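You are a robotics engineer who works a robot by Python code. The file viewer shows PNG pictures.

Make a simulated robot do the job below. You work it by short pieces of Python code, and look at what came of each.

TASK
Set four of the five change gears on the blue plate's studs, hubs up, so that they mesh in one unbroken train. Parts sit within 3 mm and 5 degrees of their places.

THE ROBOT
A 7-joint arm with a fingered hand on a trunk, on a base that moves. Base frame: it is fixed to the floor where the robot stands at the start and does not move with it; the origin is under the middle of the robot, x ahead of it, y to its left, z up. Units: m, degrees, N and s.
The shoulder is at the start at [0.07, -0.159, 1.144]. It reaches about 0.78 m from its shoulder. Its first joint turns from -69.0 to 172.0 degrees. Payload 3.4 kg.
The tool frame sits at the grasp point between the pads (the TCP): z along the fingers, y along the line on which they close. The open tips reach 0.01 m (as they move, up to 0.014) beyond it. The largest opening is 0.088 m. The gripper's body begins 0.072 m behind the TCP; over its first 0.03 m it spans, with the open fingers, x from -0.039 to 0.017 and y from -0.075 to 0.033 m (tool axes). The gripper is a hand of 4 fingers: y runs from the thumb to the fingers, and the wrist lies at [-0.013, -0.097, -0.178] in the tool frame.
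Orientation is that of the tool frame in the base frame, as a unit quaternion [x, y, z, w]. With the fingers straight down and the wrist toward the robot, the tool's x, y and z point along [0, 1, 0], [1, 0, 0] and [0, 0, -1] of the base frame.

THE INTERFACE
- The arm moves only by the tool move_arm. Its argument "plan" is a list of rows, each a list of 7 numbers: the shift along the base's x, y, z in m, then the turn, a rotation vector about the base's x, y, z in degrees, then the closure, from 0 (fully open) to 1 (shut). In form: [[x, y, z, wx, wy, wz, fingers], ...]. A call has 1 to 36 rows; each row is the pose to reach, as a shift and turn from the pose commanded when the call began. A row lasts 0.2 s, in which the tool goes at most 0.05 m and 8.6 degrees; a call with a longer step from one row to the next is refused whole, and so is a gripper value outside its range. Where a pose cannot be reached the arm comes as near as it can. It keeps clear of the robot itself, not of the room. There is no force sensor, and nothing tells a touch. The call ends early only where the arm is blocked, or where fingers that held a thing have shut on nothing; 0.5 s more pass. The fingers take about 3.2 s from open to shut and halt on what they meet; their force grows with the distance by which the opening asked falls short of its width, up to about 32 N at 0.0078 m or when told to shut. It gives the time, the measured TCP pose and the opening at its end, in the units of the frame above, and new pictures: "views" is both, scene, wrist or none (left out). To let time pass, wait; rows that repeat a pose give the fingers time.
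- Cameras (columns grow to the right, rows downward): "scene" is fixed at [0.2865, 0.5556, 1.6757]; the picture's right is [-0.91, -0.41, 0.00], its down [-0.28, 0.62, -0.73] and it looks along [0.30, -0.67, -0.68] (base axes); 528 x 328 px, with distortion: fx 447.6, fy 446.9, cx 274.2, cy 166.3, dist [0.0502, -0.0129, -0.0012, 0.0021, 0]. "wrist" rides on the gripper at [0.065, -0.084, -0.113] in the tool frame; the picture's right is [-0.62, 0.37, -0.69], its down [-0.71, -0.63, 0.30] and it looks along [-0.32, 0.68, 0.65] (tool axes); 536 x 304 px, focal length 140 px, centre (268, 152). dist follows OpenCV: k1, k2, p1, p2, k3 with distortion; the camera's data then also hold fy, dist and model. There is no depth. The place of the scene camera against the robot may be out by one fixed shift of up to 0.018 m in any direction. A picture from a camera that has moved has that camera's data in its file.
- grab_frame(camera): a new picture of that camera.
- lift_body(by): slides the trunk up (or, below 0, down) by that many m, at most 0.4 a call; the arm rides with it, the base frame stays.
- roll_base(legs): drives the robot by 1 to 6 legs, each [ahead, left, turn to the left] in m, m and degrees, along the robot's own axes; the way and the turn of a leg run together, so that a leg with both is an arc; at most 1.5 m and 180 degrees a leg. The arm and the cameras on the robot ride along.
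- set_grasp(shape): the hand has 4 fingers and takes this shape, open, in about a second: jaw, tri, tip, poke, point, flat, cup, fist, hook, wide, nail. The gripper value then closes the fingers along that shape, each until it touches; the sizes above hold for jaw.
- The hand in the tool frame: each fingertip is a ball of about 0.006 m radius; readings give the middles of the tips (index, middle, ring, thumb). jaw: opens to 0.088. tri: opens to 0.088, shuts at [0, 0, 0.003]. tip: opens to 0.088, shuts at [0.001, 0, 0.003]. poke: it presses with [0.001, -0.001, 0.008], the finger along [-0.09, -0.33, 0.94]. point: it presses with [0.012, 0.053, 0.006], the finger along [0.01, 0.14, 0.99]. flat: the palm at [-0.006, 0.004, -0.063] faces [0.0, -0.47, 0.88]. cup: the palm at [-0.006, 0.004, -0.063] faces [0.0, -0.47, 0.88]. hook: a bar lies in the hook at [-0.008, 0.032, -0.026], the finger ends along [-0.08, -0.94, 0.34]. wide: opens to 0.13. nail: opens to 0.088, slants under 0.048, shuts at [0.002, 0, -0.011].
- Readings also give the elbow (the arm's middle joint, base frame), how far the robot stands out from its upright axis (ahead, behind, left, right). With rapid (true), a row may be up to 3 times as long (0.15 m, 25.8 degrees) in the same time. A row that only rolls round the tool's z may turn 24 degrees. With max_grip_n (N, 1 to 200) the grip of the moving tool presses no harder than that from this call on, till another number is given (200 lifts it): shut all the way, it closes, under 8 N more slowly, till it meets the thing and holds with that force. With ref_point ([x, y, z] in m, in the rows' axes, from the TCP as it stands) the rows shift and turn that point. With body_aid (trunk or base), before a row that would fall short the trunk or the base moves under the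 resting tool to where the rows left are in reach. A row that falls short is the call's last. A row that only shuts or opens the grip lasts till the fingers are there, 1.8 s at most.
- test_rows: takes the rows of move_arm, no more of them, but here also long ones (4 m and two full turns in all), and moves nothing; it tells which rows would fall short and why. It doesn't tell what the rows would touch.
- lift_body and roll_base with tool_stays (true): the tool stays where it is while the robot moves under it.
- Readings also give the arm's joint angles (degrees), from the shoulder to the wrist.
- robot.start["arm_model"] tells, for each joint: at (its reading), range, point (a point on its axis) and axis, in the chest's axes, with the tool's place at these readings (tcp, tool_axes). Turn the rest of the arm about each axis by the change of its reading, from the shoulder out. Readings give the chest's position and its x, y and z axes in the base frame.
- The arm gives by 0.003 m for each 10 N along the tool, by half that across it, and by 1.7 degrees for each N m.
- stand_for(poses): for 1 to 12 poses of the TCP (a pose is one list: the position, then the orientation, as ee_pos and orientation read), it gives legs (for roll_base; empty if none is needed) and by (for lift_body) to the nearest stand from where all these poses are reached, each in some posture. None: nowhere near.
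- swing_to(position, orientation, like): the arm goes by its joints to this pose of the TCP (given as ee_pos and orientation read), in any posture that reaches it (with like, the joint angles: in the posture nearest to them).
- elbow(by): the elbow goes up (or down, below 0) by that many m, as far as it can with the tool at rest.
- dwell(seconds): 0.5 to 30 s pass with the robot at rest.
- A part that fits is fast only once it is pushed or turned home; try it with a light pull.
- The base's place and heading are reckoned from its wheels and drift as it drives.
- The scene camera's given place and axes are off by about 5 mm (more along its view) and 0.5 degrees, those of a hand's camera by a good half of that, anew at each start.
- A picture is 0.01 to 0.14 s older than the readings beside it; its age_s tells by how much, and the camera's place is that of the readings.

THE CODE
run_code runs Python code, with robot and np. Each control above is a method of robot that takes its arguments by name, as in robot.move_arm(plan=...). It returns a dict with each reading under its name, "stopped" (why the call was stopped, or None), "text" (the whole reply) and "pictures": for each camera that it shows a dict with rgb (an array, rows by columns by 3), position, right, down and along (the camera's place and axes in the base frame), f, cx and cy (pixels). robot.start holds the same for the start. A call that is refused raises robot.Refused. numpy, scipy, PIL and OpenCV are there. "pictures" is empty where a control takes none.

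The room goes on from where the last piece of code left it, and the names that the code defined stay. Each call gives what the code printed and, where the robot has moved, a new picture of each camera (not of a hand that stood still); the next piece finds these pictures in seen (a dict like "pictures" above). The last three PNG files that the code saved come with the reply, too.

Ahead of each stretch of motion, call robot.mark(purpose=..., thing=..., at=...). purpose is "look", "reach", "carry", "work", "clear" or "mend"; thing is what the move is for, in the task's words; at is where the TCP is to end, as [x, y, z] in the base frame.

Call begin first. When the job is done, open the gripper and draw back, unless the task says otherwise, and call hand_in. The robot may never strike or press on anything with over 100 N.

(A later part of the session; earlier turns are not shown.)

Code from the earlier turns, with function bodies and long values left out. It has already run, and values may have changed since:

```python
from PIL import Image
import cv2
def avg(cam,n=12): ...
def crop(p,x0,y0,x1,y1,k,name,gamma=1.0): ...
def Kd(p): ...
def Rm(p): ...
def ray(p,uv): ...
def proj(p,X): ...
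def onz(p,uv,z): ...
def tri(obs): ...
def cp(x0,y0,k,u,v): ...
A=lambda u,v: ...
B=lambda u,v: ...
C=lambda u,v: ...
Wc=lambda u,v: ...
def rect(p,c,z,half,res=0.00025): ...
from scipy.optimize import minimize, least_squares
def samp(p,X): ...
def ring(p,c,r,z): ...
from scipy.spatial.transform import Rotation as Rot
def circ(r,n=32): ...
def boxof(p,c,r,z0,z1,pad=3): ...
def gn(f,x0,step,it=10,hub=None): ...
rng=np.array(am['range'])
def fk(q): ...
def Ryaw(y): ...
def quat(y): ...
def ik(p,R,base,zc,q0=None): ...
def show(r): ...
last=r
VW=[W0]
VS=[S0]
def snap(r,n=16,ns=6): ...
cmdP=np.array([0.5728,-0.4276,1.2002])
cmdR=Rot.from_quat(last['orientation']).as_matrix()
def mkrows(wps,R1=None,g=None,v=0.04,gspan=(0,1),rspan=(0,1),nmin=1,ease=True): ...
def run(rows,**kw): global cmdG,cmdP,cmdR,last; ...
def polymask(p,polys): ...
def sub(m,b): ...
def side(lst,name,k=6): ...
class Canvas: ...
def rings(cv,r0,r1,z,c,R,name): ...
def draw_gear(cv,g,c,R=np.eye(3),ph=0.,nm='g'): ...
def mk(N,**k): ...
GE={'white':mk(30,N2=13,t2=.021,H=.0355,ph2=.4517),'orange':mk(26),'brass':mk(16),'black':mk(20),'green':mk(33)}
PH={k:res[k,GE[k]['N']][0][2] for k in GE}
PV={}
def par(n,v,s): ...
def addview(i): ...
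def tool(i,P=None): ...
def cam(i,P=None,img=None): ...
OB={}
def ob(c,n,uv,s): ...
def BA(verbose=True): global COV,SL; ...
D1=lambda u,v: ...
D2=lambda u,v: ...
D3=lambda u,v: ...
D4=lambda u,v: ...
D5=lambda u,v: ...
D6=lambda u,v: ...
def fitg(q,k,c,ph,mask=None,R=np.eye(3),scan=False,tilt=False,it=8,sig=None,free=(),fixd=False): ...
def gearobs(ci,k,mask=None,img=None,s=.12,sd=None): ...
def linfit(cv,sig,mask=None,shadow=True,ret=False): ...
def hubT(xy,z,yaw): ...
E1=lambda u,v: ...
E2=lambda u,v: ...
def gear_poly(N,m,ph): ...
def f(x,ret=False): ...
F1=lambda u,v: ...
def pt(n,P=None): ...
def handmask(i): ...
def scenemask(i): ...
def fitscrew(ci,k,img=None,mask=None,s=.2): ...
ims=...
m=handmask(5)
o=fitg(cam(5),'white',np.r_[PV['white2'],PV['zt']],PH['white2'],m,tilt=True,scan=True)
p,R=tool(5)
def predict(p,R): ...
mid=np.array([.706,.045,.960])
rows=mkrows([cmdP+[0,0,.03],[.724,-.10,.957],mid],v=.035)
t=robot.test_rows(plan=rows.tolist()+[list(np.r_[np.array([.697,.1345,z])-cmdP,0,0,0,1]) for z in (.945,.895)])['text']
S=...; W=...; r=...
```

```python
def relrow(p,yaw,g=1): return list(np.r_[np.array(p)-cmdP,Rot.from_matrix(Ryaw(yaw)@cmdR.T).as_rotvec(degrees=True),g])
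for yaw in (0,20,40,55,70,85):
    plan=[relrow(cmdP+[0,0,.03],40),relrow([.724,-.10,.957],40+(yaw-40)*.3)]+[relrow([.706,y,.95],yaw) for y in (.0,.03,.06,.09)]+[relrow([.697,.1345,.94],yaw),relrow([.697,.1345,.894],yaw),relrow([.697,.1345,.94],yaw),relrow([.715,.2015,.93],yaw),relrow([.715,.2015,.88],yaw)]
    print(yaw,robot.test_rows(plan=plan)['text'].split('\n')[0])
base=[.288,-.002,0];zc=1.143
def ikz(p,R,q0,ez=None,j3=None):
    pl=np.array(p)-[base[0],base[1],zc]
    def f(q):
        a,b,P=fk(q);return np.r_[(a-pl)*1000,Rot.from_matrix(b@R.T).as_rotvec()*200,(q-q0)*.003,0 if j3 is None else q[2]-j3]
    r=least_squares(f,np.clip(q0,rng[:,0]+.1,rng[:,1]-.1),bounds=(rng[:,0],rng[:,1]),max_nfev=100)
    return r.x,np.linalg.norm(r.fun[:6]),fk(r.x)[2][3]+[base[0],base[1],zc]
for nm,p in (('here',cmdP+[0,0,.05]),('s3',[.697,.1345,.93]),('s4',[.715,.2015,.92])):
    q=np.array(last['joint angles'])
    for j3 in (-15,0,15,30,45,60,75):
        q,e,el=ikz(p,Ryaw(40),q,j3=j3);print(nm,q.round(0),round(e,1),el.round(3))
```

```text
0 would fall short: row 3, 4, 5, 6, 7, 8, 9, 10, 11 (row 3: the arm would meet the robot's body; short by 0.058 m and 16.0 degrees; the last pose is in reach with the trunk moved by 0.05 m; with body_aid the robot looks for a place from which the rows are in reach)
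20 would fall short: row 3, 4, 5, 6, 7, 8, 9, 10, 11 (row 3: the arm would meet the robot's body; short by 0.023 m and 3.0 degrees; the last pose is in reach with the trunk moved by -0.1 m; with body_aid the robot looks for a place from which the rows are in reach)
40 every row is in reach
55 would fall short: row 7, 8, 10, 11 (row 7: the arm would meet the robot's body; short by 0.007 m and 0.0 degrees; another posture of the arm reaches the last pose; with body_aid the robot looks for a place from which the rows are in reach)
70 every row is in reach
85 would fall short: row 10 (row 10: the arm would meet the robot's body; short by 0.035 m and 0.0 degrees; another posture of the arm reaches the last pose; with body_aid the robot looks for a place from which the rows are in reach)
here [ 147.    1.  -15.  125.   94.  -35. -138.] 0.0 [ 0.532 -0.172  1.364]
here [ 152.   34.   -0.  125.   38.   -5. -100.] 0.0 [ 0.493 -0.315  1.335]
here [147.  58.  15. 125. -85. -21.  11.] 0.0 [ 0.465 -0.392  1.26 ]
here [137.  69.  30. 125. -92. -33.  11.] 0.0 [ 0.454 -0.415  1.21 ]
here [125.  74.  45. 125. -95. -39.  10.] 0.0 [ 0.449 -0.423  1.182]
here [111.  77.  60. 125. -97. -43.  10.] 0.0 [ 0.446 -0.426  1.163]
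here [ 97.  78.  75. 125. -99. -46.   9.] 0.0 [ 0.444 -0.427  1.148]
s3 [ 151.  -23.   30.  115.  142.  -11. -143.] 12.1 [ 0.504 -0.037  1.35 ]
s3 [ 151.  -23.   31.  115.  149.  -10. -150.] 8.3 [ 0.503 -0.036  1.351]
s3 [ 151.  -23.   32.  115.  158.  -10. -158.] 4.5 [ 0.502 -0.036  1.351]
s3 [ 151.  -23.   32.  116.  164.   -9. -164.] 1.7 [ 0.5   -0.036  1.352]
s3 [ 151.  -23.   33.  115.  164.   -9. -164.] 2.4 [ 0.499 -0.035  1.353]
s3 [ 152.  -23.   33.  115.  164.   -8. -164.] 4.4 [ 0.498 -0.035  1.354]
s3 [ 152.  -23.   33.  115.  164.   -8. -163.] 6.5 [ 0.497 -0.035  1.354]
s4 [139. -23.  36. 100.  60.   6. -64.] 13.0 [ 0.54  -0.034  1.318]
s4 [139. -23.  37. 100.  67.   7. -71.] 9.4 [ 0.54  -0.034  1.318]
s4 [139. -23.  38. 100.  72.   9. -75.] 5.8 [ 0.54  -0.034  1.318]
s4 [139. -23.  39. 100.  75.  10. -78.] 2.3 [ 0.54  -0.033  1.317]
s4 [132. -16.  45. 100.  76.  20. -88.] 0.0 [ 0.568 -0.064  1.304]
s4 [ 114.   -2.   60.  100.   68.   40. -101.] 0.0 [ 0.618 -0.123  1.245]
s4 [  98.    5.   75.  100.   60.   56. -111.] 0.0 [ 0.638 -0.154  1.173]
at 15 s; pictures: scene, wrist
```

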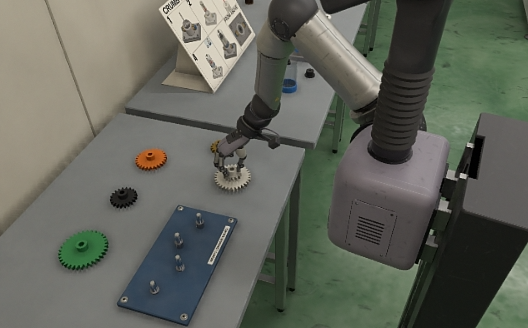

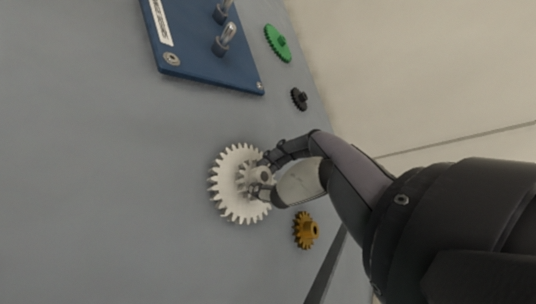

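```python
def jac(q):
    a,b,_=fk(q);J=np.zeros((6,7))
    for i in range(7):
        d=np.zeros(7);d[i]=.01;a2,b2,_=fk(q+d);J[:,i]=np.r_[a2-a,Rot.from_matrix(b2@b.T).as_rotvec()]/.01
    return a,b,J
def track(q,p,R,base,n=25):
    Rb=Rot.from_euler('z',base[2],degrees=True).as_matrix();pl=Rb.T@(np.array(p)-[base[0],base[1],1.143]);Rl=Rb.T@R
    q=np.array(q,float)
    for k in list(range(n,0,-1))+[1,1]:
        a,b,J=jac(q);e=np.r_[pl-a,Rot.from_matrix(Rl@b.T).as_rotvec()]/k
        q=q+J.T@np.linalg.solve(J@J.T+1e-9*np.eye(6),e)
    return q
print(track(VW[1]['rd']['joint angles'],VW[2]['cmd'][0],Ryaw(40),base).round(0),VW[2]['rd']['joint angles'])
print(track(VW[2]['rd']['joint angles'],VW[4]['cmd'][0],Ryaw(40),base).round(0),VW[4]['rd']['joint angles'])
q1=track(last['joint angles'],cmdP+[-.02,0,.08],Ryaw(40),base);print('lift',q1.round(0))
print('limit yaw40',track(q1,[.70,.075,.95],Ryaw(40),base).round(0),'limit yaw20',track(q1,[.706,-.02,.95],Ryaw(23),base).round(0))
for b in ([.29,.18,0],[.28,.17,8],[.27,.15,15],[.28,.2,10]):
    print(b);q=q1
    for nm,p,y in (('s3h',[.697,.1345,.94],45),('s3',[.697,.1345,.895],45),('brass',[.82,-.256,.87],25),('s4h',[.715,.2015,.925],50),('orange',[.968,-.136,.87],5),('s2',[.73,.085,.93],40),('black',[.945,.011,.87],25),('s1',[.718,.017,.93],35)):
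        q=track(q,p,Ryaw(y),b);print('  ',nm,q.round(0))
```

```text
[ 137.  -24.  -24.  111.  100.  -53. -117.] [142.1, -10.2, -12.4, 110.6, 90.3, -38.0, -118.4]
[ 137.   -2.  -16.  122.  106.  -41. -148.] [137.0, -2.0, -15.9, 122.6, 106.2, -40.4, -148.3]
lift [ 153.   -6.  -19.  130.   91.  -42. -133.]
limit yaw40 [ 161.  -28.   22.  124.  121.  -22. -120.] limit yaw20 [ 162.  -27.   11.  133.  131.  -25. -123.]
[0.29, 0.18, 0]
   s3h [ 155.  -17.    1.  133.  111.  -36. -138.]
   s3 [ 145.  -20.   -1.  131.  123.  -41. -148.]
   brass [ 110.   23.  -39.   66.   83.  -58. -112.]
   s4h [ 151.  -26.    8.  124.  113.  -36. -131.]
   orange [ 98.   6. -37.  44.  78. -38. -63.]
   s2 [ 148.  -14.   -8.  127.  108.  -38. -136.]
   black [109.  -6. -24.  64.  82. -36. -86.]
   s1 [ 147.   -6.  -18.  129.  104.  -40. -140.]
[0.28, 0.17, 8]
   s3h [ 154.  -14.   -6.  136.  113.  -37. -139.]
   s3 [ 143.  -16.   -7.  134.  125.  -42. -150.]
   brass [ 113.   30.  -44.   69.   85.  -59. -115.]
   s4h [ 150.  -23.    1.  126.  115.  -36. -133.]
   orange [101.  13. -38.  51.  81. -38. -69.]
   s2 [ 147.  -10.  -15.  130.  109.  -39. -138.]
   black [111.   1. -26.  69.  85. -36. -90.]
   s1 [ 148.   -2.  -25.  132.  105.  -41. -142.]
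[0.27, 0.15, 15]
   s3h [ 153.  -12.  -11.  137.  115.  -37. -140.]
   s3 [ 142.  -14.  -12.  135.  127.  -43. -149.]
   brass [ 115.   34.  -48.   73.   87.  -59. -117.]
   s4h [ 148.  -21.   -4.  127.  117.  -36. -132.]
   orange [104.  18. -39.  56.  84. -37. -72.]
   s2 [ 147.   -8.  -20.  131.  111.  -40. -138.]
   black [113.   6. -28.  72.  87. -35. -93.]
   s1 [ 148.    0.  -31.  134.  107.  -42. -143.]
[0.28, 0.2, 10]
   s3h [ 153.   -9.  -14.  137.  109.  -39. -143.]
   s3 [ 142.   -9.  -14.  135.  120.  -43. -154.]
   brass [ 110.   37.  -45.   61.   82.  -62. -112.]
   s4h [ 149.  -17.   -5.  130.  114.  -38. -138.]
   orange [ 99.  19. -40.  46.  81. -41. -69.]
   s2 [ 147.   -4.  -22.  130.  105.  -41. -140.]
   black [111.   6. -29.  68.  85. -38. -93.]
   s1 [ 147.    4.  -32.  130.   99.  -43. -143.]
at 15 s; pictures: none, as the robot has not moved
```

```python
ims=[]
for q in (cam(0),cam(1)):
    a=rect(q,[0.3,0.2],0.0,0.6,0.002).copy()
    Rb=Rot.from_euler('z',10,degrees=True).as_matrix()[:2,:2];cs=np.array([[1,1],[1,-1],[-1,-1],[-1,1]])*.225@Rb.T+[.28,.2]
    cv2.polylines(a,[np.c_[300-(cs[:,1]-.2)/.002,300-(cs[:,0]-.3)/.002].astype(np.int32)],True,(255,0,0),1);ims.append(a)
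Image.fromarray(np.hstack(ims)).save('a.png')
```

```text
at 15 s; pictures: a.png
```

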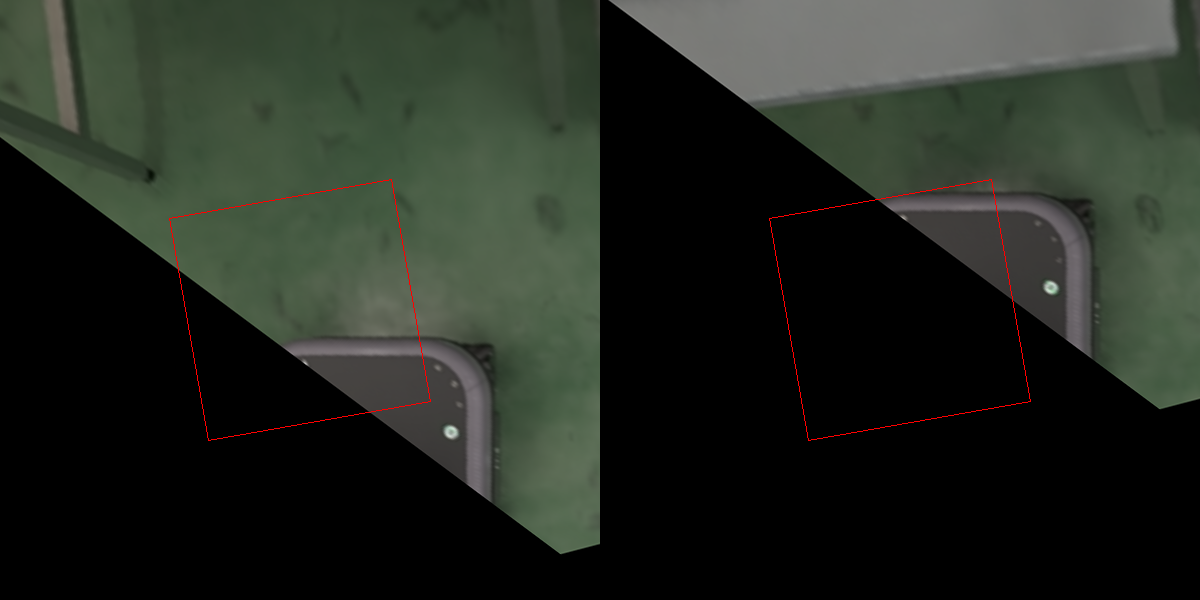

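```python
robot.mark(purpose='carry',thing='white compound change gear',at=[.697,.1345,.896])
r=run(mkrows([cmdP+[0,-.01,.078]],v=.025))
assert r['stopped'] is None and r['width']>.012
b0=np.array(r['robot x, y, heading'])
r=robot.roll_base(legs=[[0.011,0.2,10]]);show(r);last=r
b1=np.array(r['robot x, y, heading']);Rz=Rot.from_euler('z',b1[2]-b0[2],degrees=True).as_matrix()
cmdP=Rz@(cmdP-[b0[0],b0[1],0])+[b1[0],b1[1],0];cmdR=Rz@cmdR;print(cmdP)
W,S=snap(r);addview(6)
crop(W,60,0,400,304,4,'a.png');crop(S,80,150,270,328,7,'b.png')
```

```text
cmd [ 0.7296 -0.1741  0.9591] meas-cmd mm [-0.8522  1.324   1.8661] rot [0.05 0.1  0.1 ]
stopped None
t 16.3
ee_pos [0.7287, -0.1728, 0.961]
orientation [0.422, 0.907, 0.0, -0.001]
width 0.0157
fingertips [[0.008, 0.0138, 0.0033], [-0.0079, 0.014, 0.0024], [-0.0212, -0.0027, -0.0546], [-0.0008, -0.0151, 0.0027]]
joint angles [150.5, -5.4, -19.9, 124.5, 88.7, -42.4, -129.7]
elbow [0.5162, -0.1443, 1.3744]
robot x, y, heading [0.2865, -0.0007, -0.1]
chest position [0.2882, -0.0021, 1.1435]
stopped None
t 18.3
ee_pos [0.7444, 0.1051, 0.9604]
orientation [0.343, 0.94, 0.0, -0.001]
width 0.0163
fingertips [[0.008, 0.0138, 0.0033], [-0.0079, 0.014, 0.0024], [-0.0212, -0.0027, -0.0546], [-0.0008, -0.0151, 0.0027]]
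joint angles [150.5, -5.4, -19.9, 124.5, 88.8, -42.4, -129.7]
elbow [0.5308, 0.0974, 1.3758]
robot x, y, heading [0.2823, 0.1966, 9.9]
chest position [0.2806, 0.198, 1.144]
[0.7487 0.1027 0.9591]
view 6
at 18 s; pictures: scene, wrist, a.png, b.png
```

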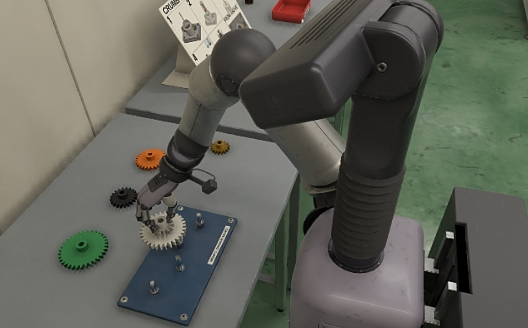

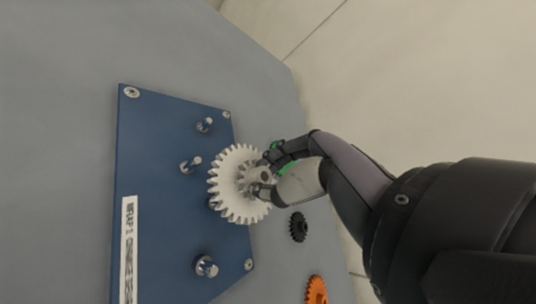

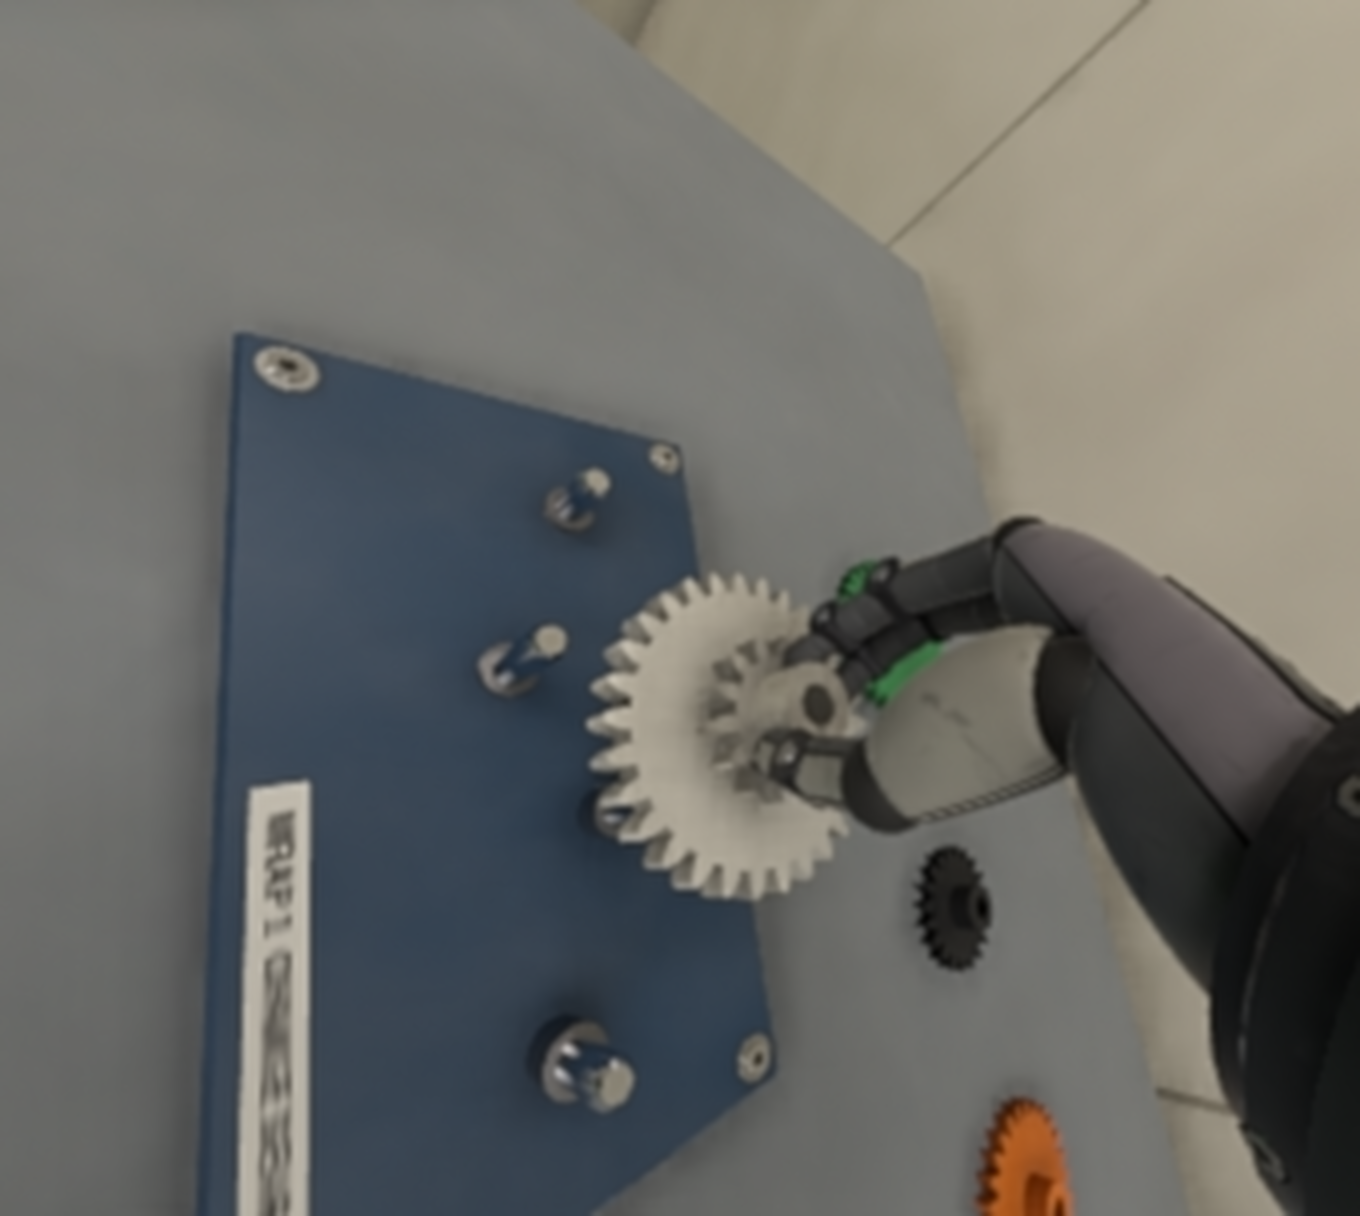

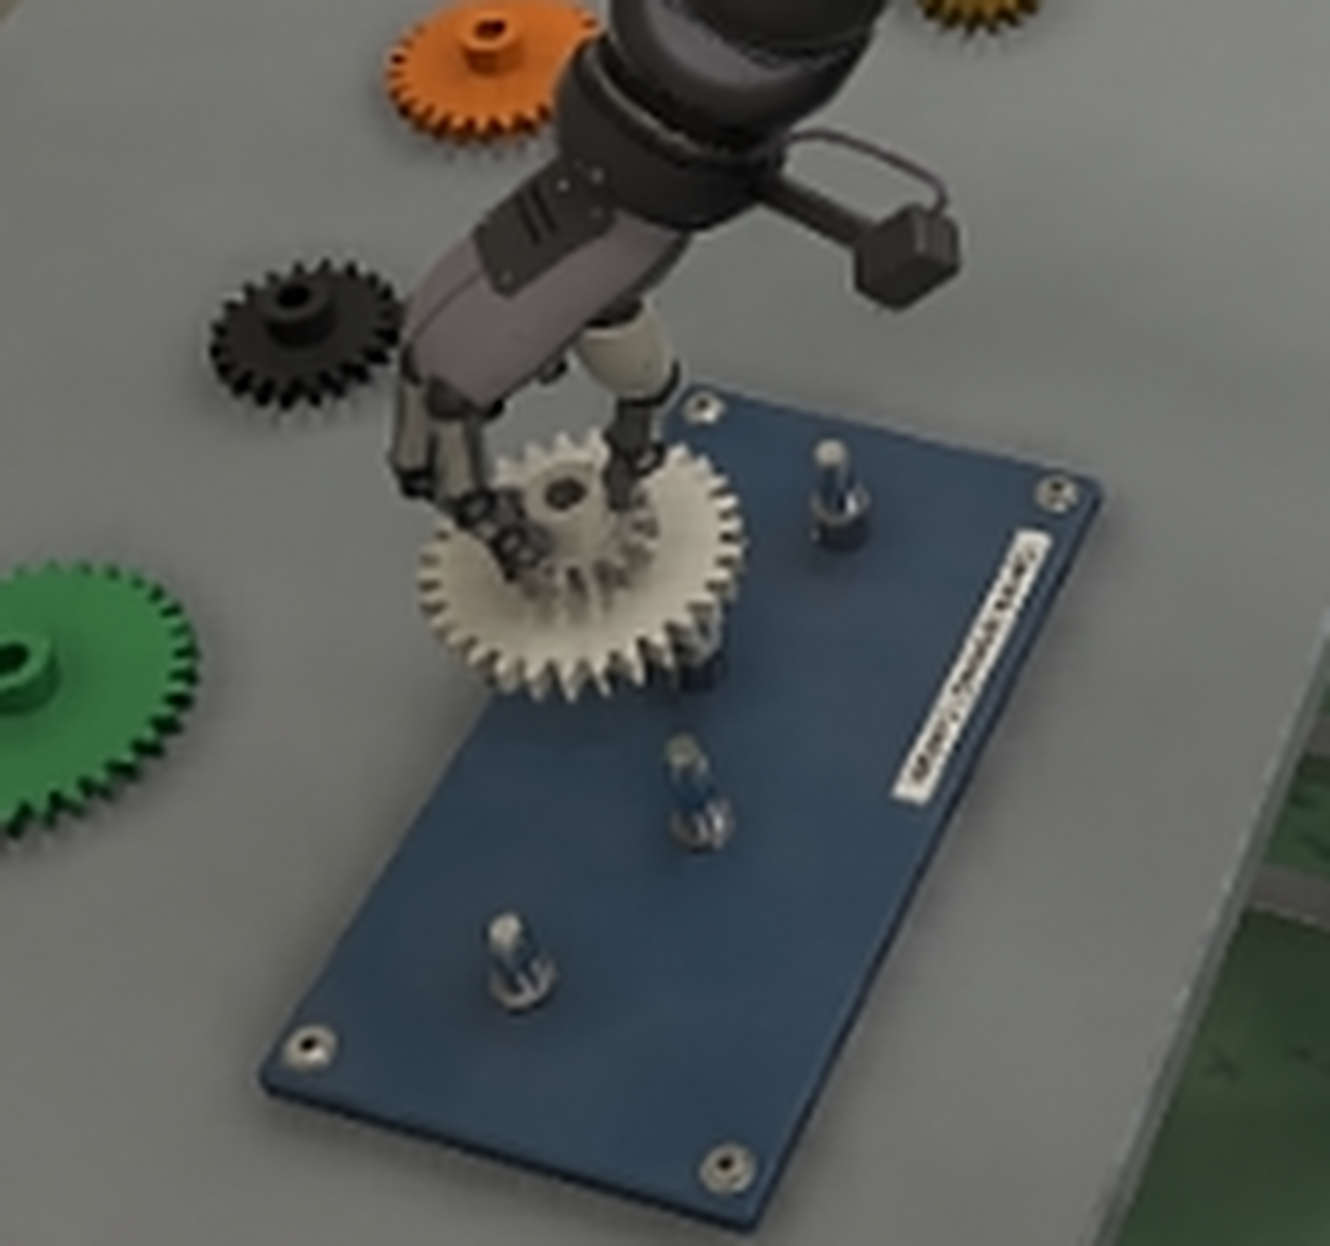

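```python
par('b1',[-.003,.001,0,0,0,0],[.006,.006,.0005,.001,.001,.006])
def tool(i,P=None):
    P=PV if P is None else P; p,R=VW[i]['cmd'];v=P[f'v{i}']
    if i>=6:
        b=P['b1'];Rb=Rot.from_rotvec(b[3:]).as_matrix();c0=np.array([.72,.1,.92]);p=Rb@(p-c0)+c0+b[:3];R=Rb@R
    return p+v[:3],Rot.from_rotvec(v[3:]).as_matrix()@R
G1=lambda u,v:cp(60,0,4,u,v)
for n,uv in {('k0','wash'):G1(755,1058),('k2','wash'):G1(287,369),('k3','wash'):G1(664,458),('s1','top'):G1(617,1085),('s3','top'):G1(552,640),('s4','top'):G1(597,481),('black','bore'):G1(982,908)}.items(): ob(6,n,uv,.4)
BA(False)
m=handmask(6)
for k in ('black','orange'): gearobs(6,k,m)
for k in ('k0','k2','k3'): fitscrew(6,k)
BA(False);print(PV['b1'])
ST=dict(rc=.009,rs=.0055,rt=.0045,ch=.002,hc=.002)
def draw_stud(cv,k,c,S_=None,nm='st'):
    S_=ST if S_ is None else S_;I3=np.eye(3);hc=S_['hc']+(.012 if k in('s1','s2') else 0);ht=S_.get('hs',PV['hs'][0])-(.012 if k=='s4' else 0)
    cv.prism(circ(S_['rc']),0,hc,c,I3,nm+'c',h2=False)
    zs=np.linspace(hc,ht-S_['ch'],4)
    for j in range(3): cv.prism(circ(S_['rs']),zs[j],zs[j+1],c,I3,nm+f'b{j}')
    cv.prism(circ(S_['rs']),zs[-1],ht,c,I3,nm+'t',xy1=circ(S_['rt']))
def fitstud(ci,k,img=None,mask=None,free=(),s=.2,add=True):
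    q=cam(ci,img=img);c=np.r_[PV[k],PV['zt']+PV['zp']];box=boxof(q,c,.009,c[2],c[2]+(.03 if k=='s4' else .042),2)
    def f(x,ret=False):
        S_=dict(ST);S_.update(zip(free,x[2:]));cv=Canvas(q,box,duv=x[:2]);draw_stud(cv,k,c,S_);return linfit(cv,.58 if ci!='S' else .3,sub(mask,box),ret=ret)
    x,e=gn(f,np.r_[0,0,[dict(ST,hs=PV['hs'][0])[n] for n in free]],[.25,.25]+[3e-4]*len(free),10,hub=6)
    if add: ob(ci,(k,'top'),proj(q,pt((k,'top')))+x[:2],s)
    print(ci,k,x[:2].round(2),(x[2:]*1000).round(2),round(e,1));return f(x,True)
ims=[]
for ci,k in ((6,'s1'),(6,'s3'),(6,'s4'),(2,'s1'),(2,'s2'),(4,'s1')): ims+=list(fitstud(ci,k,free=('rc','rs','rt','ch','hc','hs'),add=False))
side(ims,'a.png',4)
crop(W,170,105,290,235,9,'b.png')
```

```text
cost 34.3 n 215
6 black e 1.8 dc [ 4.7 -1.1 -3.9] ph 0.099 dist ratio 0.9839
6 orange e 3.3 dc [ 0.5 -0.4 -1.3] ph 0.103 dist ratio 0.9974
6 k0 [-0.33 -0.2 ] 2.6
6 k2 [0.06 0.  ] 3.5
6 k3 [-0.16 -0.23] 2.4
cost 35.6 n 223
[-0.0033  0.0027  0.     -0.0001 -0.0002 -0.0003]
6 s1 [0.57 0.45] [ 8.8   5.02  4.16  2.42  0.49 40.67] 4.9
6 s3 [ 0.   -0.61] [ 7.88  5.75  4.19  4.28 -1.74 40.6 ] 4.6
6 s4 [ 0.57 -0.96] [ 9.1   5.84  4.16  2.49  0.62 38.96] 2.5
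2 s1 [0.02 0.26] [ 8.81  5.69  4.14  5.01  2.82 41.37] 5.0
2 s2 [ 0.62 -0.01] [ 9.05  5.27  3.92  1.56  2.11 41.22] 4.5
4 s1 [0.12 0.53] [ 9.33  4.99  3.8   2.97  3.82 42.41] 6.1
at 18 s; pictures: a.png, b.png
```

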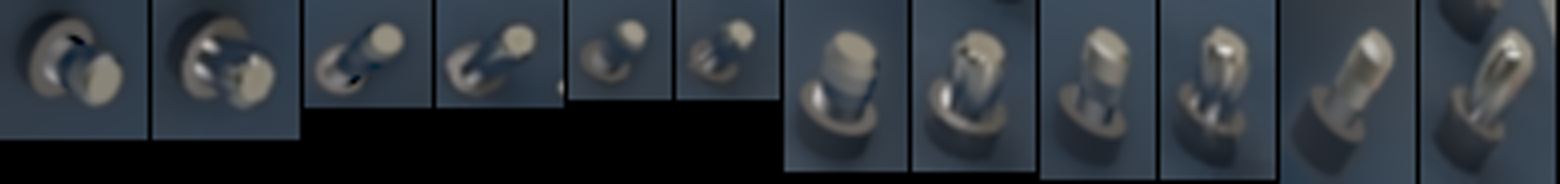

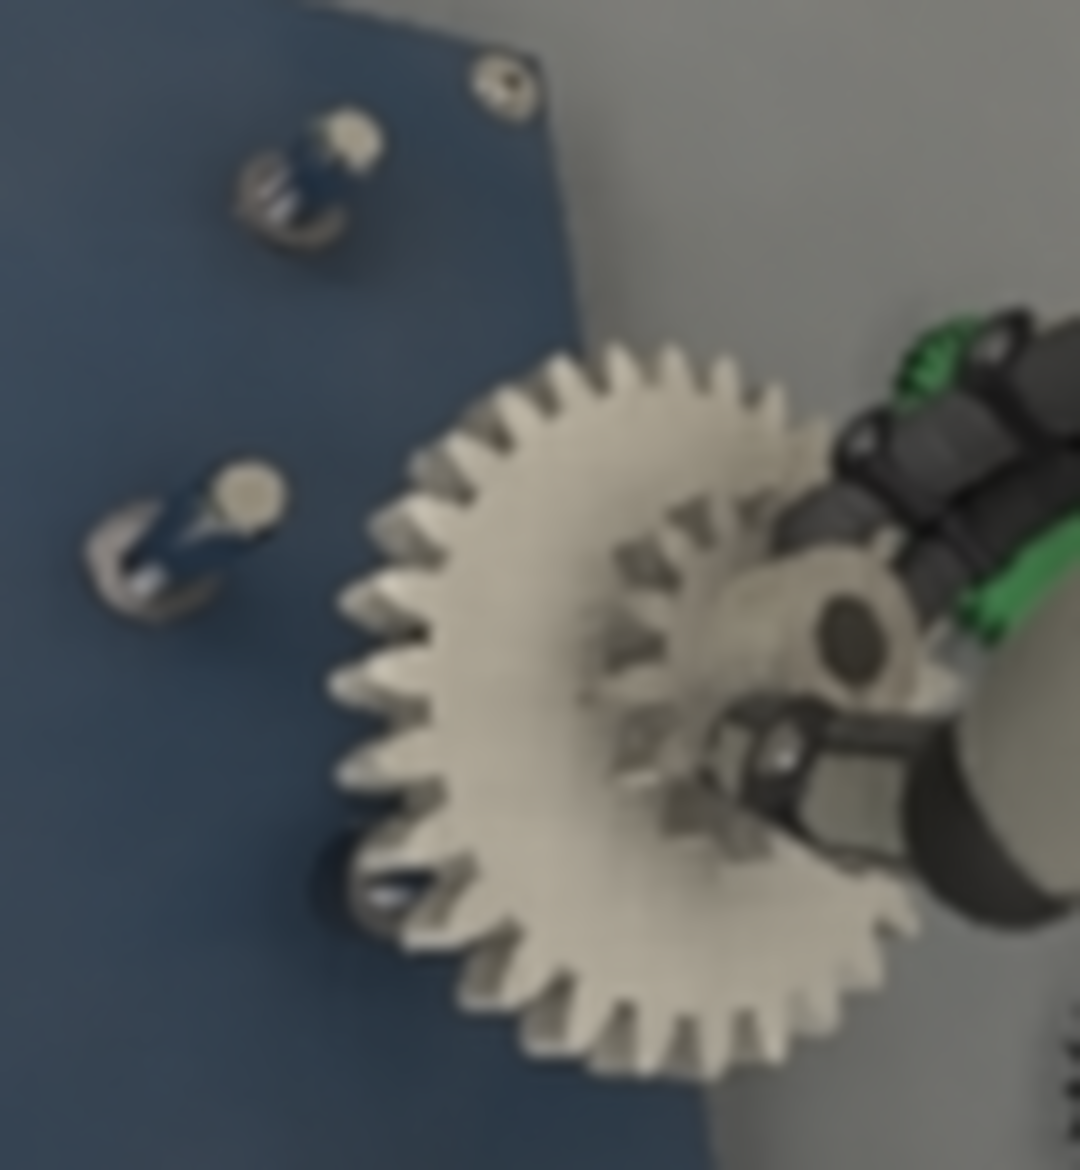

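```python
ST.update(rt=.00405,ch=.0025)
for ci,k in (('S','s1'),('S','s2'),('S','s3'),('S','s4'),(6,'s1'),(6,'s3'),(6,'s4'),(2,'s1'),(2,'s2'),(4,'s1')): fitstud(ci,k,s=.12 if ci=='S' else .25)
BA(False);print([(k,PV[k]*1000) for k in ('s1','s2','s3','s4','zt','zp','hs')])
def plate_poly():
    K=np.array([PV[f'k{i}'] for i in range(4)]);c=K.mean(0);u=(K[0]+K[3]-K[1]-K[2])/4;v=(K[2]+K[3]-K[0]-K[1])/4
    u*=1+.012/np.linalg.norm(u);v*=1+.012/np.linalg.norm(v);return np.array([c+u+v,c-u+v,c-u-v,c+u-v])
PLACED={}
def fit_held(i,k,c,ph,R=np.eye(3),scan=True,it=10,use=(0,1),others=None,tilt=True):
    g=GE[k];c=np.array(c,float);views=[]
    for q,m,sig in [((cam(i),handmask(i),.58),(cam('S',img=VS[i]),scenemask(i),.3))[u] for u in use]:
        m=m.astype(np.uint8)
        cv2.fillPoly(m,[np.round(proj(q,np.c_[circ(.0082),np.full(32,g['H'])]@R.T+c)).astype(np.int32)],1)
        box=boxof(q,c,g['m']*(g['N']/2+1)+.002,c[2],c[2]+.018,pad=3);views.append((q,sub(m.astype(bool),box),sig,box))
    pp=plate_poly();zp=PV['zt'][0]+PV['zp'][0];bgc=[]
    for q,m,sig,box in views:
        cv=Canvas(q,box,ss=6);cv.flat(pp,zp-.001,np.zeros(3),np.eye(3),cv.lab(plT=1))
        items=[]
        for s_ in ('s1','s2','s3','s4'):
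            X=np.r_[PV[s_],zp];uv=proj(q,X)
            if np.dot(X-q['position'],q['along'])>.06 and box[0]-20<uv[0]<box[2]+20 and box[1]-20<uv[1]<box[3]+20: draw_stud(cv,s_,X,nm='st')
        for kk,(cc,pp_) in PLACED.items():
            if kk!=k and np.dot(cc-q['position'],q['along'])>.08: draw_gear(cv,GE[kk],cc,ph=pp_,nm=kk)
        bgc.append(cv)
    import copy
    def un(x):
        R_=Rot.from_rotvec([x[4],x[5],0]).as_matrix()@R if tilt else R;return c+x[:3]+(R-R_)@[0,0,.01],R_
    def f(x,ret=False):
        c_,R_=un(x);o=[]
        for (q,m,sig,box),b in zip(views,bgc):
            cv=copy.copy(b);cv.L=b.L.copy();cv.names=dict(b.names);cv.lut=list(b.lut);draw_gear(cv,g,c_,R_,x[3]);o.append(linfit(cv,sig,m,ret=ret))
        return o if ret else np.concatenate(o)
    x=np.r_[0,0,0,ph,0,0][:6 if tilt else 4]
    if scan:
        phs=ph+np.arange(-4,4)/8*2*np.pi/g['N'];x[3]=phs[np.argmin([np.mean(f(np.r_[x[:3],p_,x[4:]])**2) for p_ in phs])]
    x,e=gn(f,x,[3e-4,3e-4,3e-4,.25/g['N'],.012,.012][:len(x)],it,hub=8);c_,R_=un(x);p,Rt=tool(i)
    o=dict(c=c_,R=R_,ph=x[3],e=e,ims=[a for b in f(x,True) for a in b],ct=Rt.T@(c_-p),Rt=Rt.T@R_)
    print(k,'under',(c_*1000).round(1),'tilt',Rot.from_matrix(R_).as_rotvec(degrees=True).round(1),'ph',round(np.degrees(x[3]),1),'e',round(e,1),'in tool',(o['ct']*1000).round(1));return o
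p,R=tool(6);c=p+R@[-.0002,.0003,.0319]
for use in ((0,),(0,1)): H6=fit_held(6,'white',c,np.radians(10),use=use)
side(H6['ims'],'a.png',5)
```

```text
S s1 [-0.   -0.25] [] 5.8
S s2 [ 0.18 -0.17] [] 3.7
S s3 [ 0.08 -0.11] [] 4.6
S s4 [-0.05 -0.16] [] 4.1
6 s1 [0.31 0.25] [] 5.0
6 s3 [-0.44 -0.26] [] 5.0
6 s4 [-0.07 -0.37] [] 2.7
2 s1 [-0.15 -0.01] [] 5.2
2 s2 [0.65 0.02] [] 4.7
4 s1 [ 0.58 -0.19] [] 6.3
cost 38.7 n 225
[('s1', array([718.0476,  16.8331])), ('s2', array([730.8647,  84.9243])), ('s3', array([696.82  , 134.9519])), ('s4', array([714.7435, 201.8491])), ('zt', array([848.8225])), ('zp', array([11.7747])), ('hs', array([41.8309]))]
white under [746.1 105.2 927.2] tilt [-0.6  0.2  0. ] ph 11.2 e 4.7 in tool [-0.5  0.2 32.1]
white under [746.3 105.2 927. ] tilt [-0.6  0.3  0. ] ph 11.2 e 5.0 in tool [-0.6  0.4 32.3]
at 18 s; pictures: a.png
```

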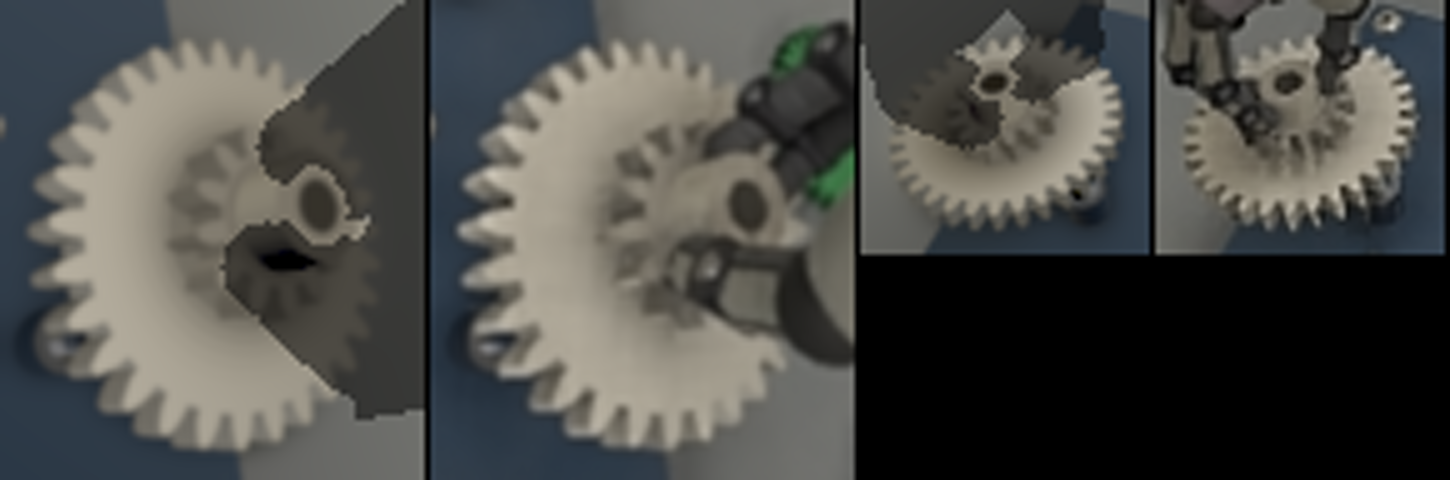

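```python
def goal(i,H,c_des,dyaw=0.,level=1.):
    p,Rt=tool(i);pc,Rc=VW[i]['cmd']
    n=H['R'][:,2];ax=np.cross(n,[0,0,1.]);D=Rot.from_euler('z',dyaw,degrees=True).as_matrix()@Rot.from_rotvec(ax*level).as_matrix()
    pn=np.array(c_des)-D@(H['c']-p);return pc+(pn-p),D@Rc
def ztop(k): return pt((k,'top'))[2]
def zseat(k): return PV['zt'][0]+PV['zp'][0]+.002+(.012 if k in('s1','s2') else 0)
def tst(rows,extra=[]):
    t=robot.test_rows(plan=[list(map(float,r_)) for r_ in list(rows)+list(extra)])['text'].split('\n')[0];print(len(rows),t);return t.startswith('every')
pg,Rg=goal(6,H6,np.r_[PV['s3'],ztop('s3')+.005])
rows=mkrows([pg+[.006,-.004,.010],pg],Rg,v=.02)
if tst(rows,[rows[-1]+[0,0,-.046,0,0,0,0]]):
    robot.mark(purpose='carry',thing='white compound change gear',at=(pg-[0,0,.045]).tolist())
    r=run(rows);W,S=snap(r);addview(7)
    m=handmask(7)
    gearobs(7,'black',m)
    for k in ('k0','k2','k3'): fitscrew(7,k)
    BA(False);print(PV['v7']*1000)
    p,R=tool(7);H7=fit_held(7,'white',p+R@H6['ct'],H6['ph'],R@H6['Rt'],scan=False);side(H7['ims'],'a.png',5)
    print('off',(H7['c']-pt(('s3','top')))*1000)
    crop(W,100,60,360,304,4,'b.png')
```

```text
5 every row is in reach
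cmd [0.6991 0.1321 0.9396] meas-cmd mm [-3.3825  2.1858  1.6114] rot [ 0.03  0.06 -0.13]
stopped None
t 19.7
ee_pos [0.6957, 0.1343, 0.9412]
orientation [0.343, 0.939, 0.006, 0.0]
width 0.0163
fingertips [[0.008, 0.0138, 0.0033], [-0.0079, 0.014, 0.0024], [-0.0212, -0.0027, -0.0546], [0.0001, -0.0153, 0.0024]]
joint angles [153.2, -6.9, -13.6, 136.3, 104.4, -39.8, -144.1]
elbow [0.5224, 0.1087, 1.3799]
robot x, y, heading [0.2823, 0.1968, 9.8]
chest position [0.2812, 0.197, 1.1438]
view 7
7 black e 2.7 dc [ 2.6 -0.2 -2.7] ph 0.103 dist ratio 0.9916
7 k0 [-0.71 -0.53] 4.2
7 k2 [-0.99  0.03] 3.2
7 k3 [-1.06 -0.07] 2.7
cost 41.6 n 236
[ 0.3481 -0.2195  0.6238  0.5995 -0.3303 -0.9583]
white under [697.4 134.7 908.2] tilt [-0.2  0.  -0.1] ph 10.7 e 4.8 in tool [-0.5  0.3 32.2]
off [ 0.5861 -0.3631  5.9659]
at 20 s; pictures: scene, wrist, a.png, b.png
```

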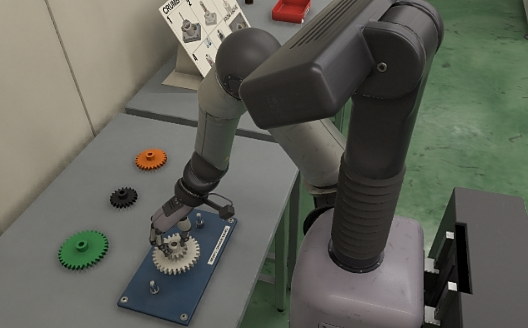

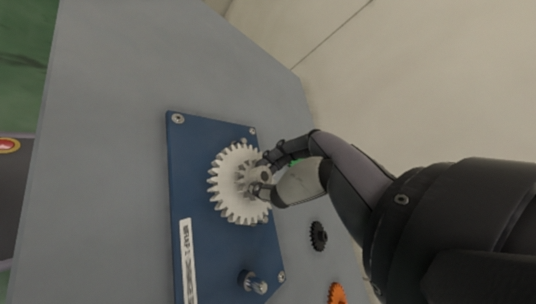

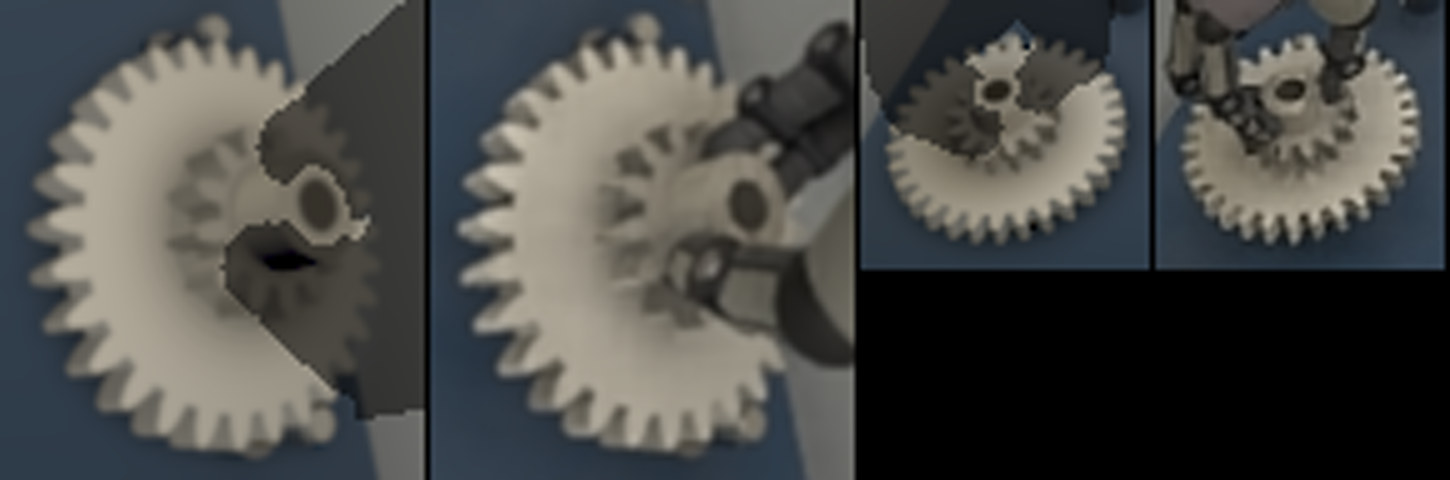

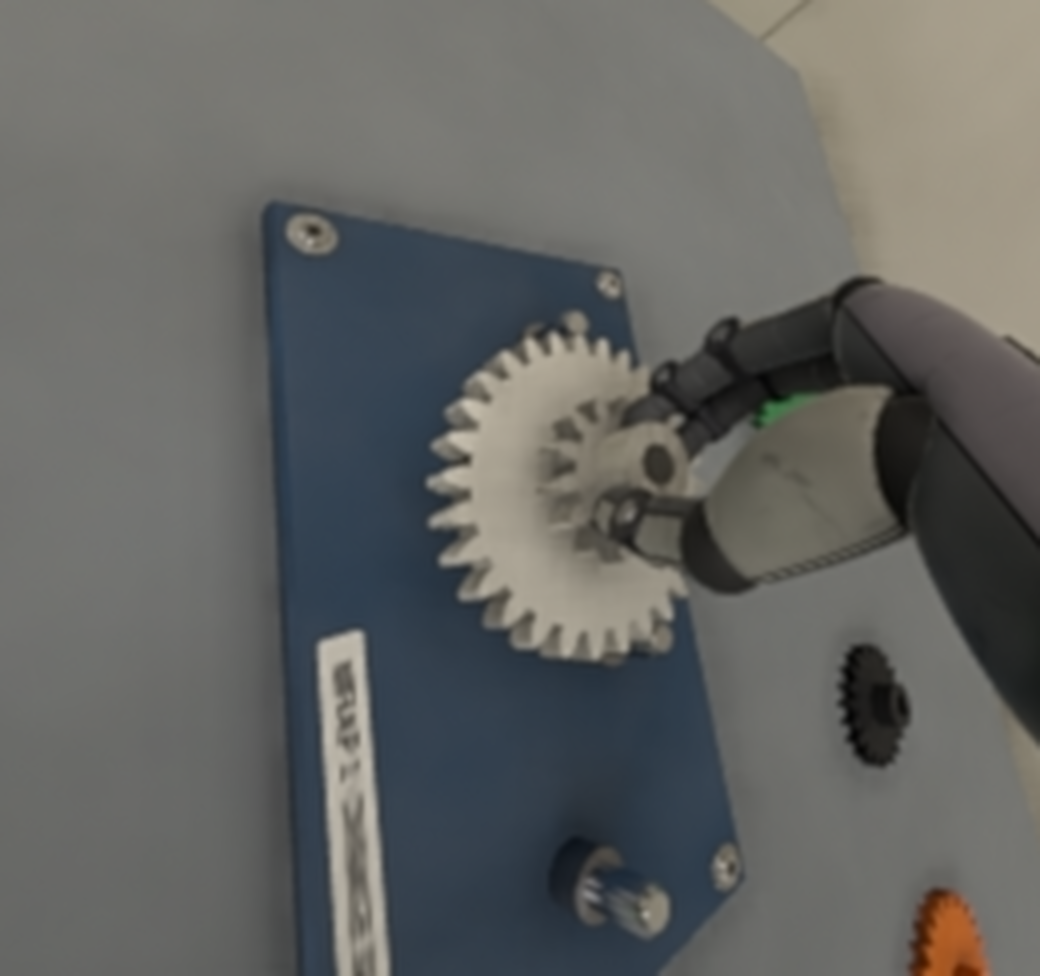

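```python
def locate(i,gears=('black',),screws=('k0','k2','k3'),studs=()):
    m=handmask(i);q=cam(i)
    ok=lambda n,b:(lambda uv:b<uv[0]<536-b and b<uv[1]<304-b and m[int(uv[1]),int(uv[0])] and np.dot(pt(n)-q['position'],q['along'])>.03)(proj(q,pt(n)))
    for k in gears:
        if ok((k,'disc'),6): gearobs(i,k,m)
    for k in screws:
        if ok((k,'wash'),6): fitscrew(i,k,mask=m)
    for k in studs:
        if ok((k,'top'),8): fitstud(i,k,mask=m,s=.35)
    BA(False);print('v',(PV[f'v{i}']*1000).round(2))
pg,Rg=goal(7,H7,np.r_[PV['s3'],ztop('s3')-.008],level=0)
robot.mark(purpose='carry',thing='white compound change gear',at=(pg-[0,0,.032]).tolist())
r=run(mkrows([pg+[0,0,.010],pg],Rg,v=.005));W,S=snap(r);addview(8);locate(8,screws=('k0','k2'),studs=('s1',))
p,R=tool(8);H8=fit_held(8,'white',p+R@H7['ct'],H7['ph'],R@H7['Rt'],scan=False);side(H8['ims'],'a.png',5)
print('off',(H8['c']-pt(('s3','top')))*1000)
```

```text
cmd [0.6985 0.1325 0.9256] meas-cmd mm [-3.0964  2.1228  0.8774] rot [ 0.07  0.16 -0.13]
stopped None
t 20.8
ee_pos [0.6954, 0.1346, 0.9265]
orientation [0.343, 0.939, 0.006, -0.001]
width 0.0162
fingertips [[0.007, 0.0131, 0.0026], [-0.0068, 0.014, 0.0035], [-0.0212, -0.0027, -0.0546], [-0.0004, -0.0153, 0.0011]]
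joint angles [150.1, -6.6, -13.4, 136.1, 108.1, -40.6, -148.2]
elbow [0.5306, 0.1055, 1.372]
robot x, y, heading [0.2823, 0.1967, 9.8]
chest position [0.2811, 0.1969, 1.1438]
view 8
8 black e 2.3 dc [ 4.5 -1.1 -2.2] ph 0.098 dist ratio 0.9878
8 k0 [ 0.18 -0.35] 3.5
8 k2 [ 0.33 -0.12] 2.8
8 s1 [ 0.55 -0.43] [] 4.8
cost 42.6 n 247
v [-0.26 -0.12 -0.1   0.05 -0.6  -0.  ]
white under [696.1 134.9 893.6] tilt [-0.4 -0.3 -0. ] ph 10.7 e 5.2 in tool [-0.7  0.3 32.2]
off [-0.5848 -0.1143 -8.6818]
at 21 s; pictures: scene, wrist, a.png
```

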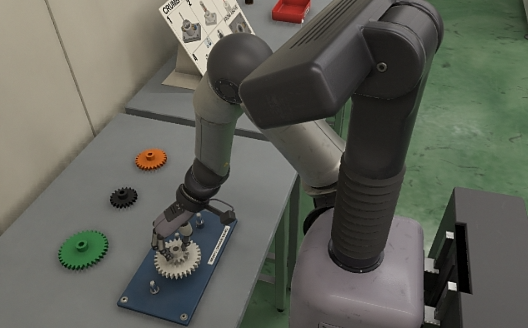

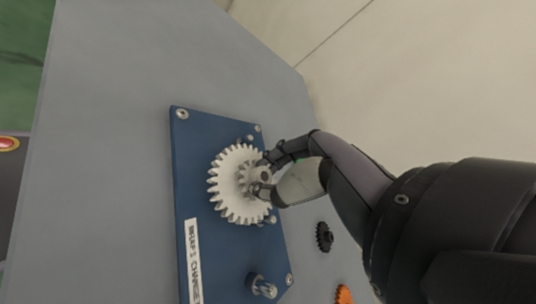

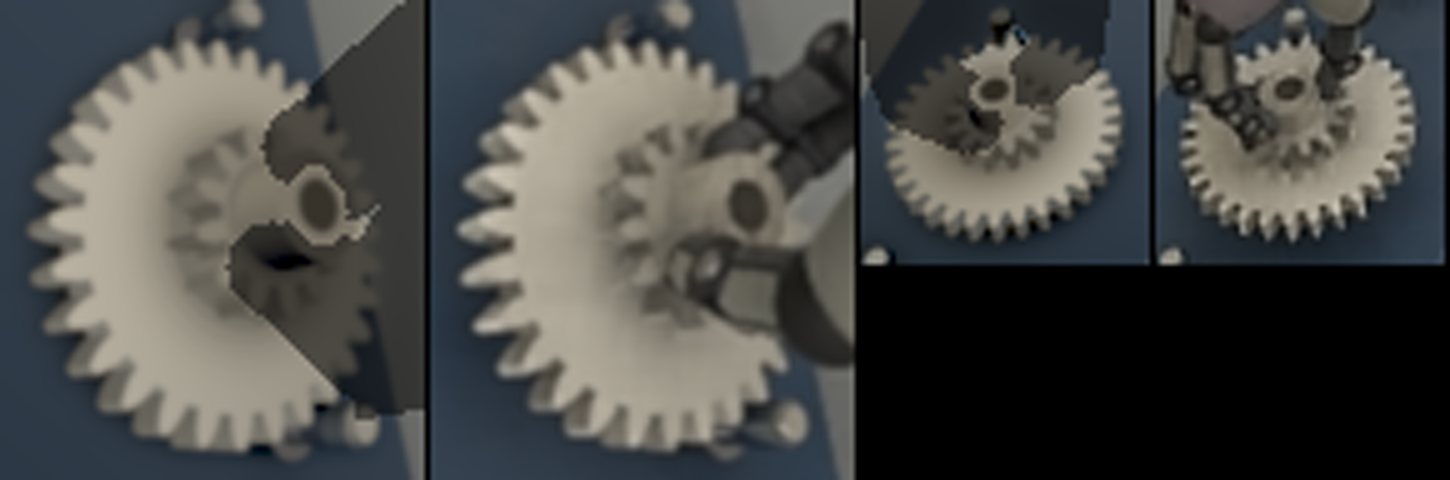

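```python
pg,Rg=goal(8,H8,np.r_[PV['s3']-[.0003,0],zseat('s3')-.0006],level=0)
robot.mark(purpose='carry',thing='white compound change gear',at=pg.tolist())
r=run(mkrows([pg],Rg,v=.008));W,S=snap(r);addview(9);locate(9,screws=('k0','k2','k3'),studs=('s1',))
p,R=tool(9);H9=fit_held(9,'white',p+R@H7['ct'],H7['ph'],R@H7['Rt'],scan=False);side(H9['ims'],'a.png',5)
print('off',(H9['c']-np.r_[PV['s3'],zseat('s3')])*1000)
```

```text
cmd [0.6988 0.1326 0.8938] meas-cmd mm [-4.7812  2.4085  3.1172] rot [-0.01 -0.05 -0.13]
stopped None
t 22.4
ee_pos [0.694, 0.135, 0.8969]
orientation [0.343, 0.939, 0.006, 0.001]
width 0.0178
fingertips [[0.0066, 0.013, 0.0027], [-0.0068, 0.014, 0.0035], [-0.0212, -0.0027, -0.0546], [-0.0008, -0.0162, 0.002]]
joint angles [143.0, -6.6, -13.2, 134.5, 115.6, -43.0, -155.6]
elbow [0.5601, 0.1107, 1.3502]
robot x, y, heading [0.2823, 0.1967, 9.8]
chest position [0.2811, 0.1964, 1.1439]
view 9
9 black e 1.9 dc [ 3.1 -1.5 -4. ] ph 0.097 dist ratio 0.9886
9 k0 [-1.19 -0.16] 4.8
9 k2 [-0.36  1.76] 4.7
9 k3 [-0.64  1.05] 3.5
cost 49.5 n 258
v [-0.31  0.6   1.6  -0.41 -2.07 -0.47]
white under [696.  135.3 864.4] tilt [ 0.1 -0.  -0.1] ph 10.8 e 5.8 in tool [-1.1 -0.4 31.5]
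off [-0.5952  0.2152  2.2947]
at 22 s; pictures: scene, wrist, a.png
```

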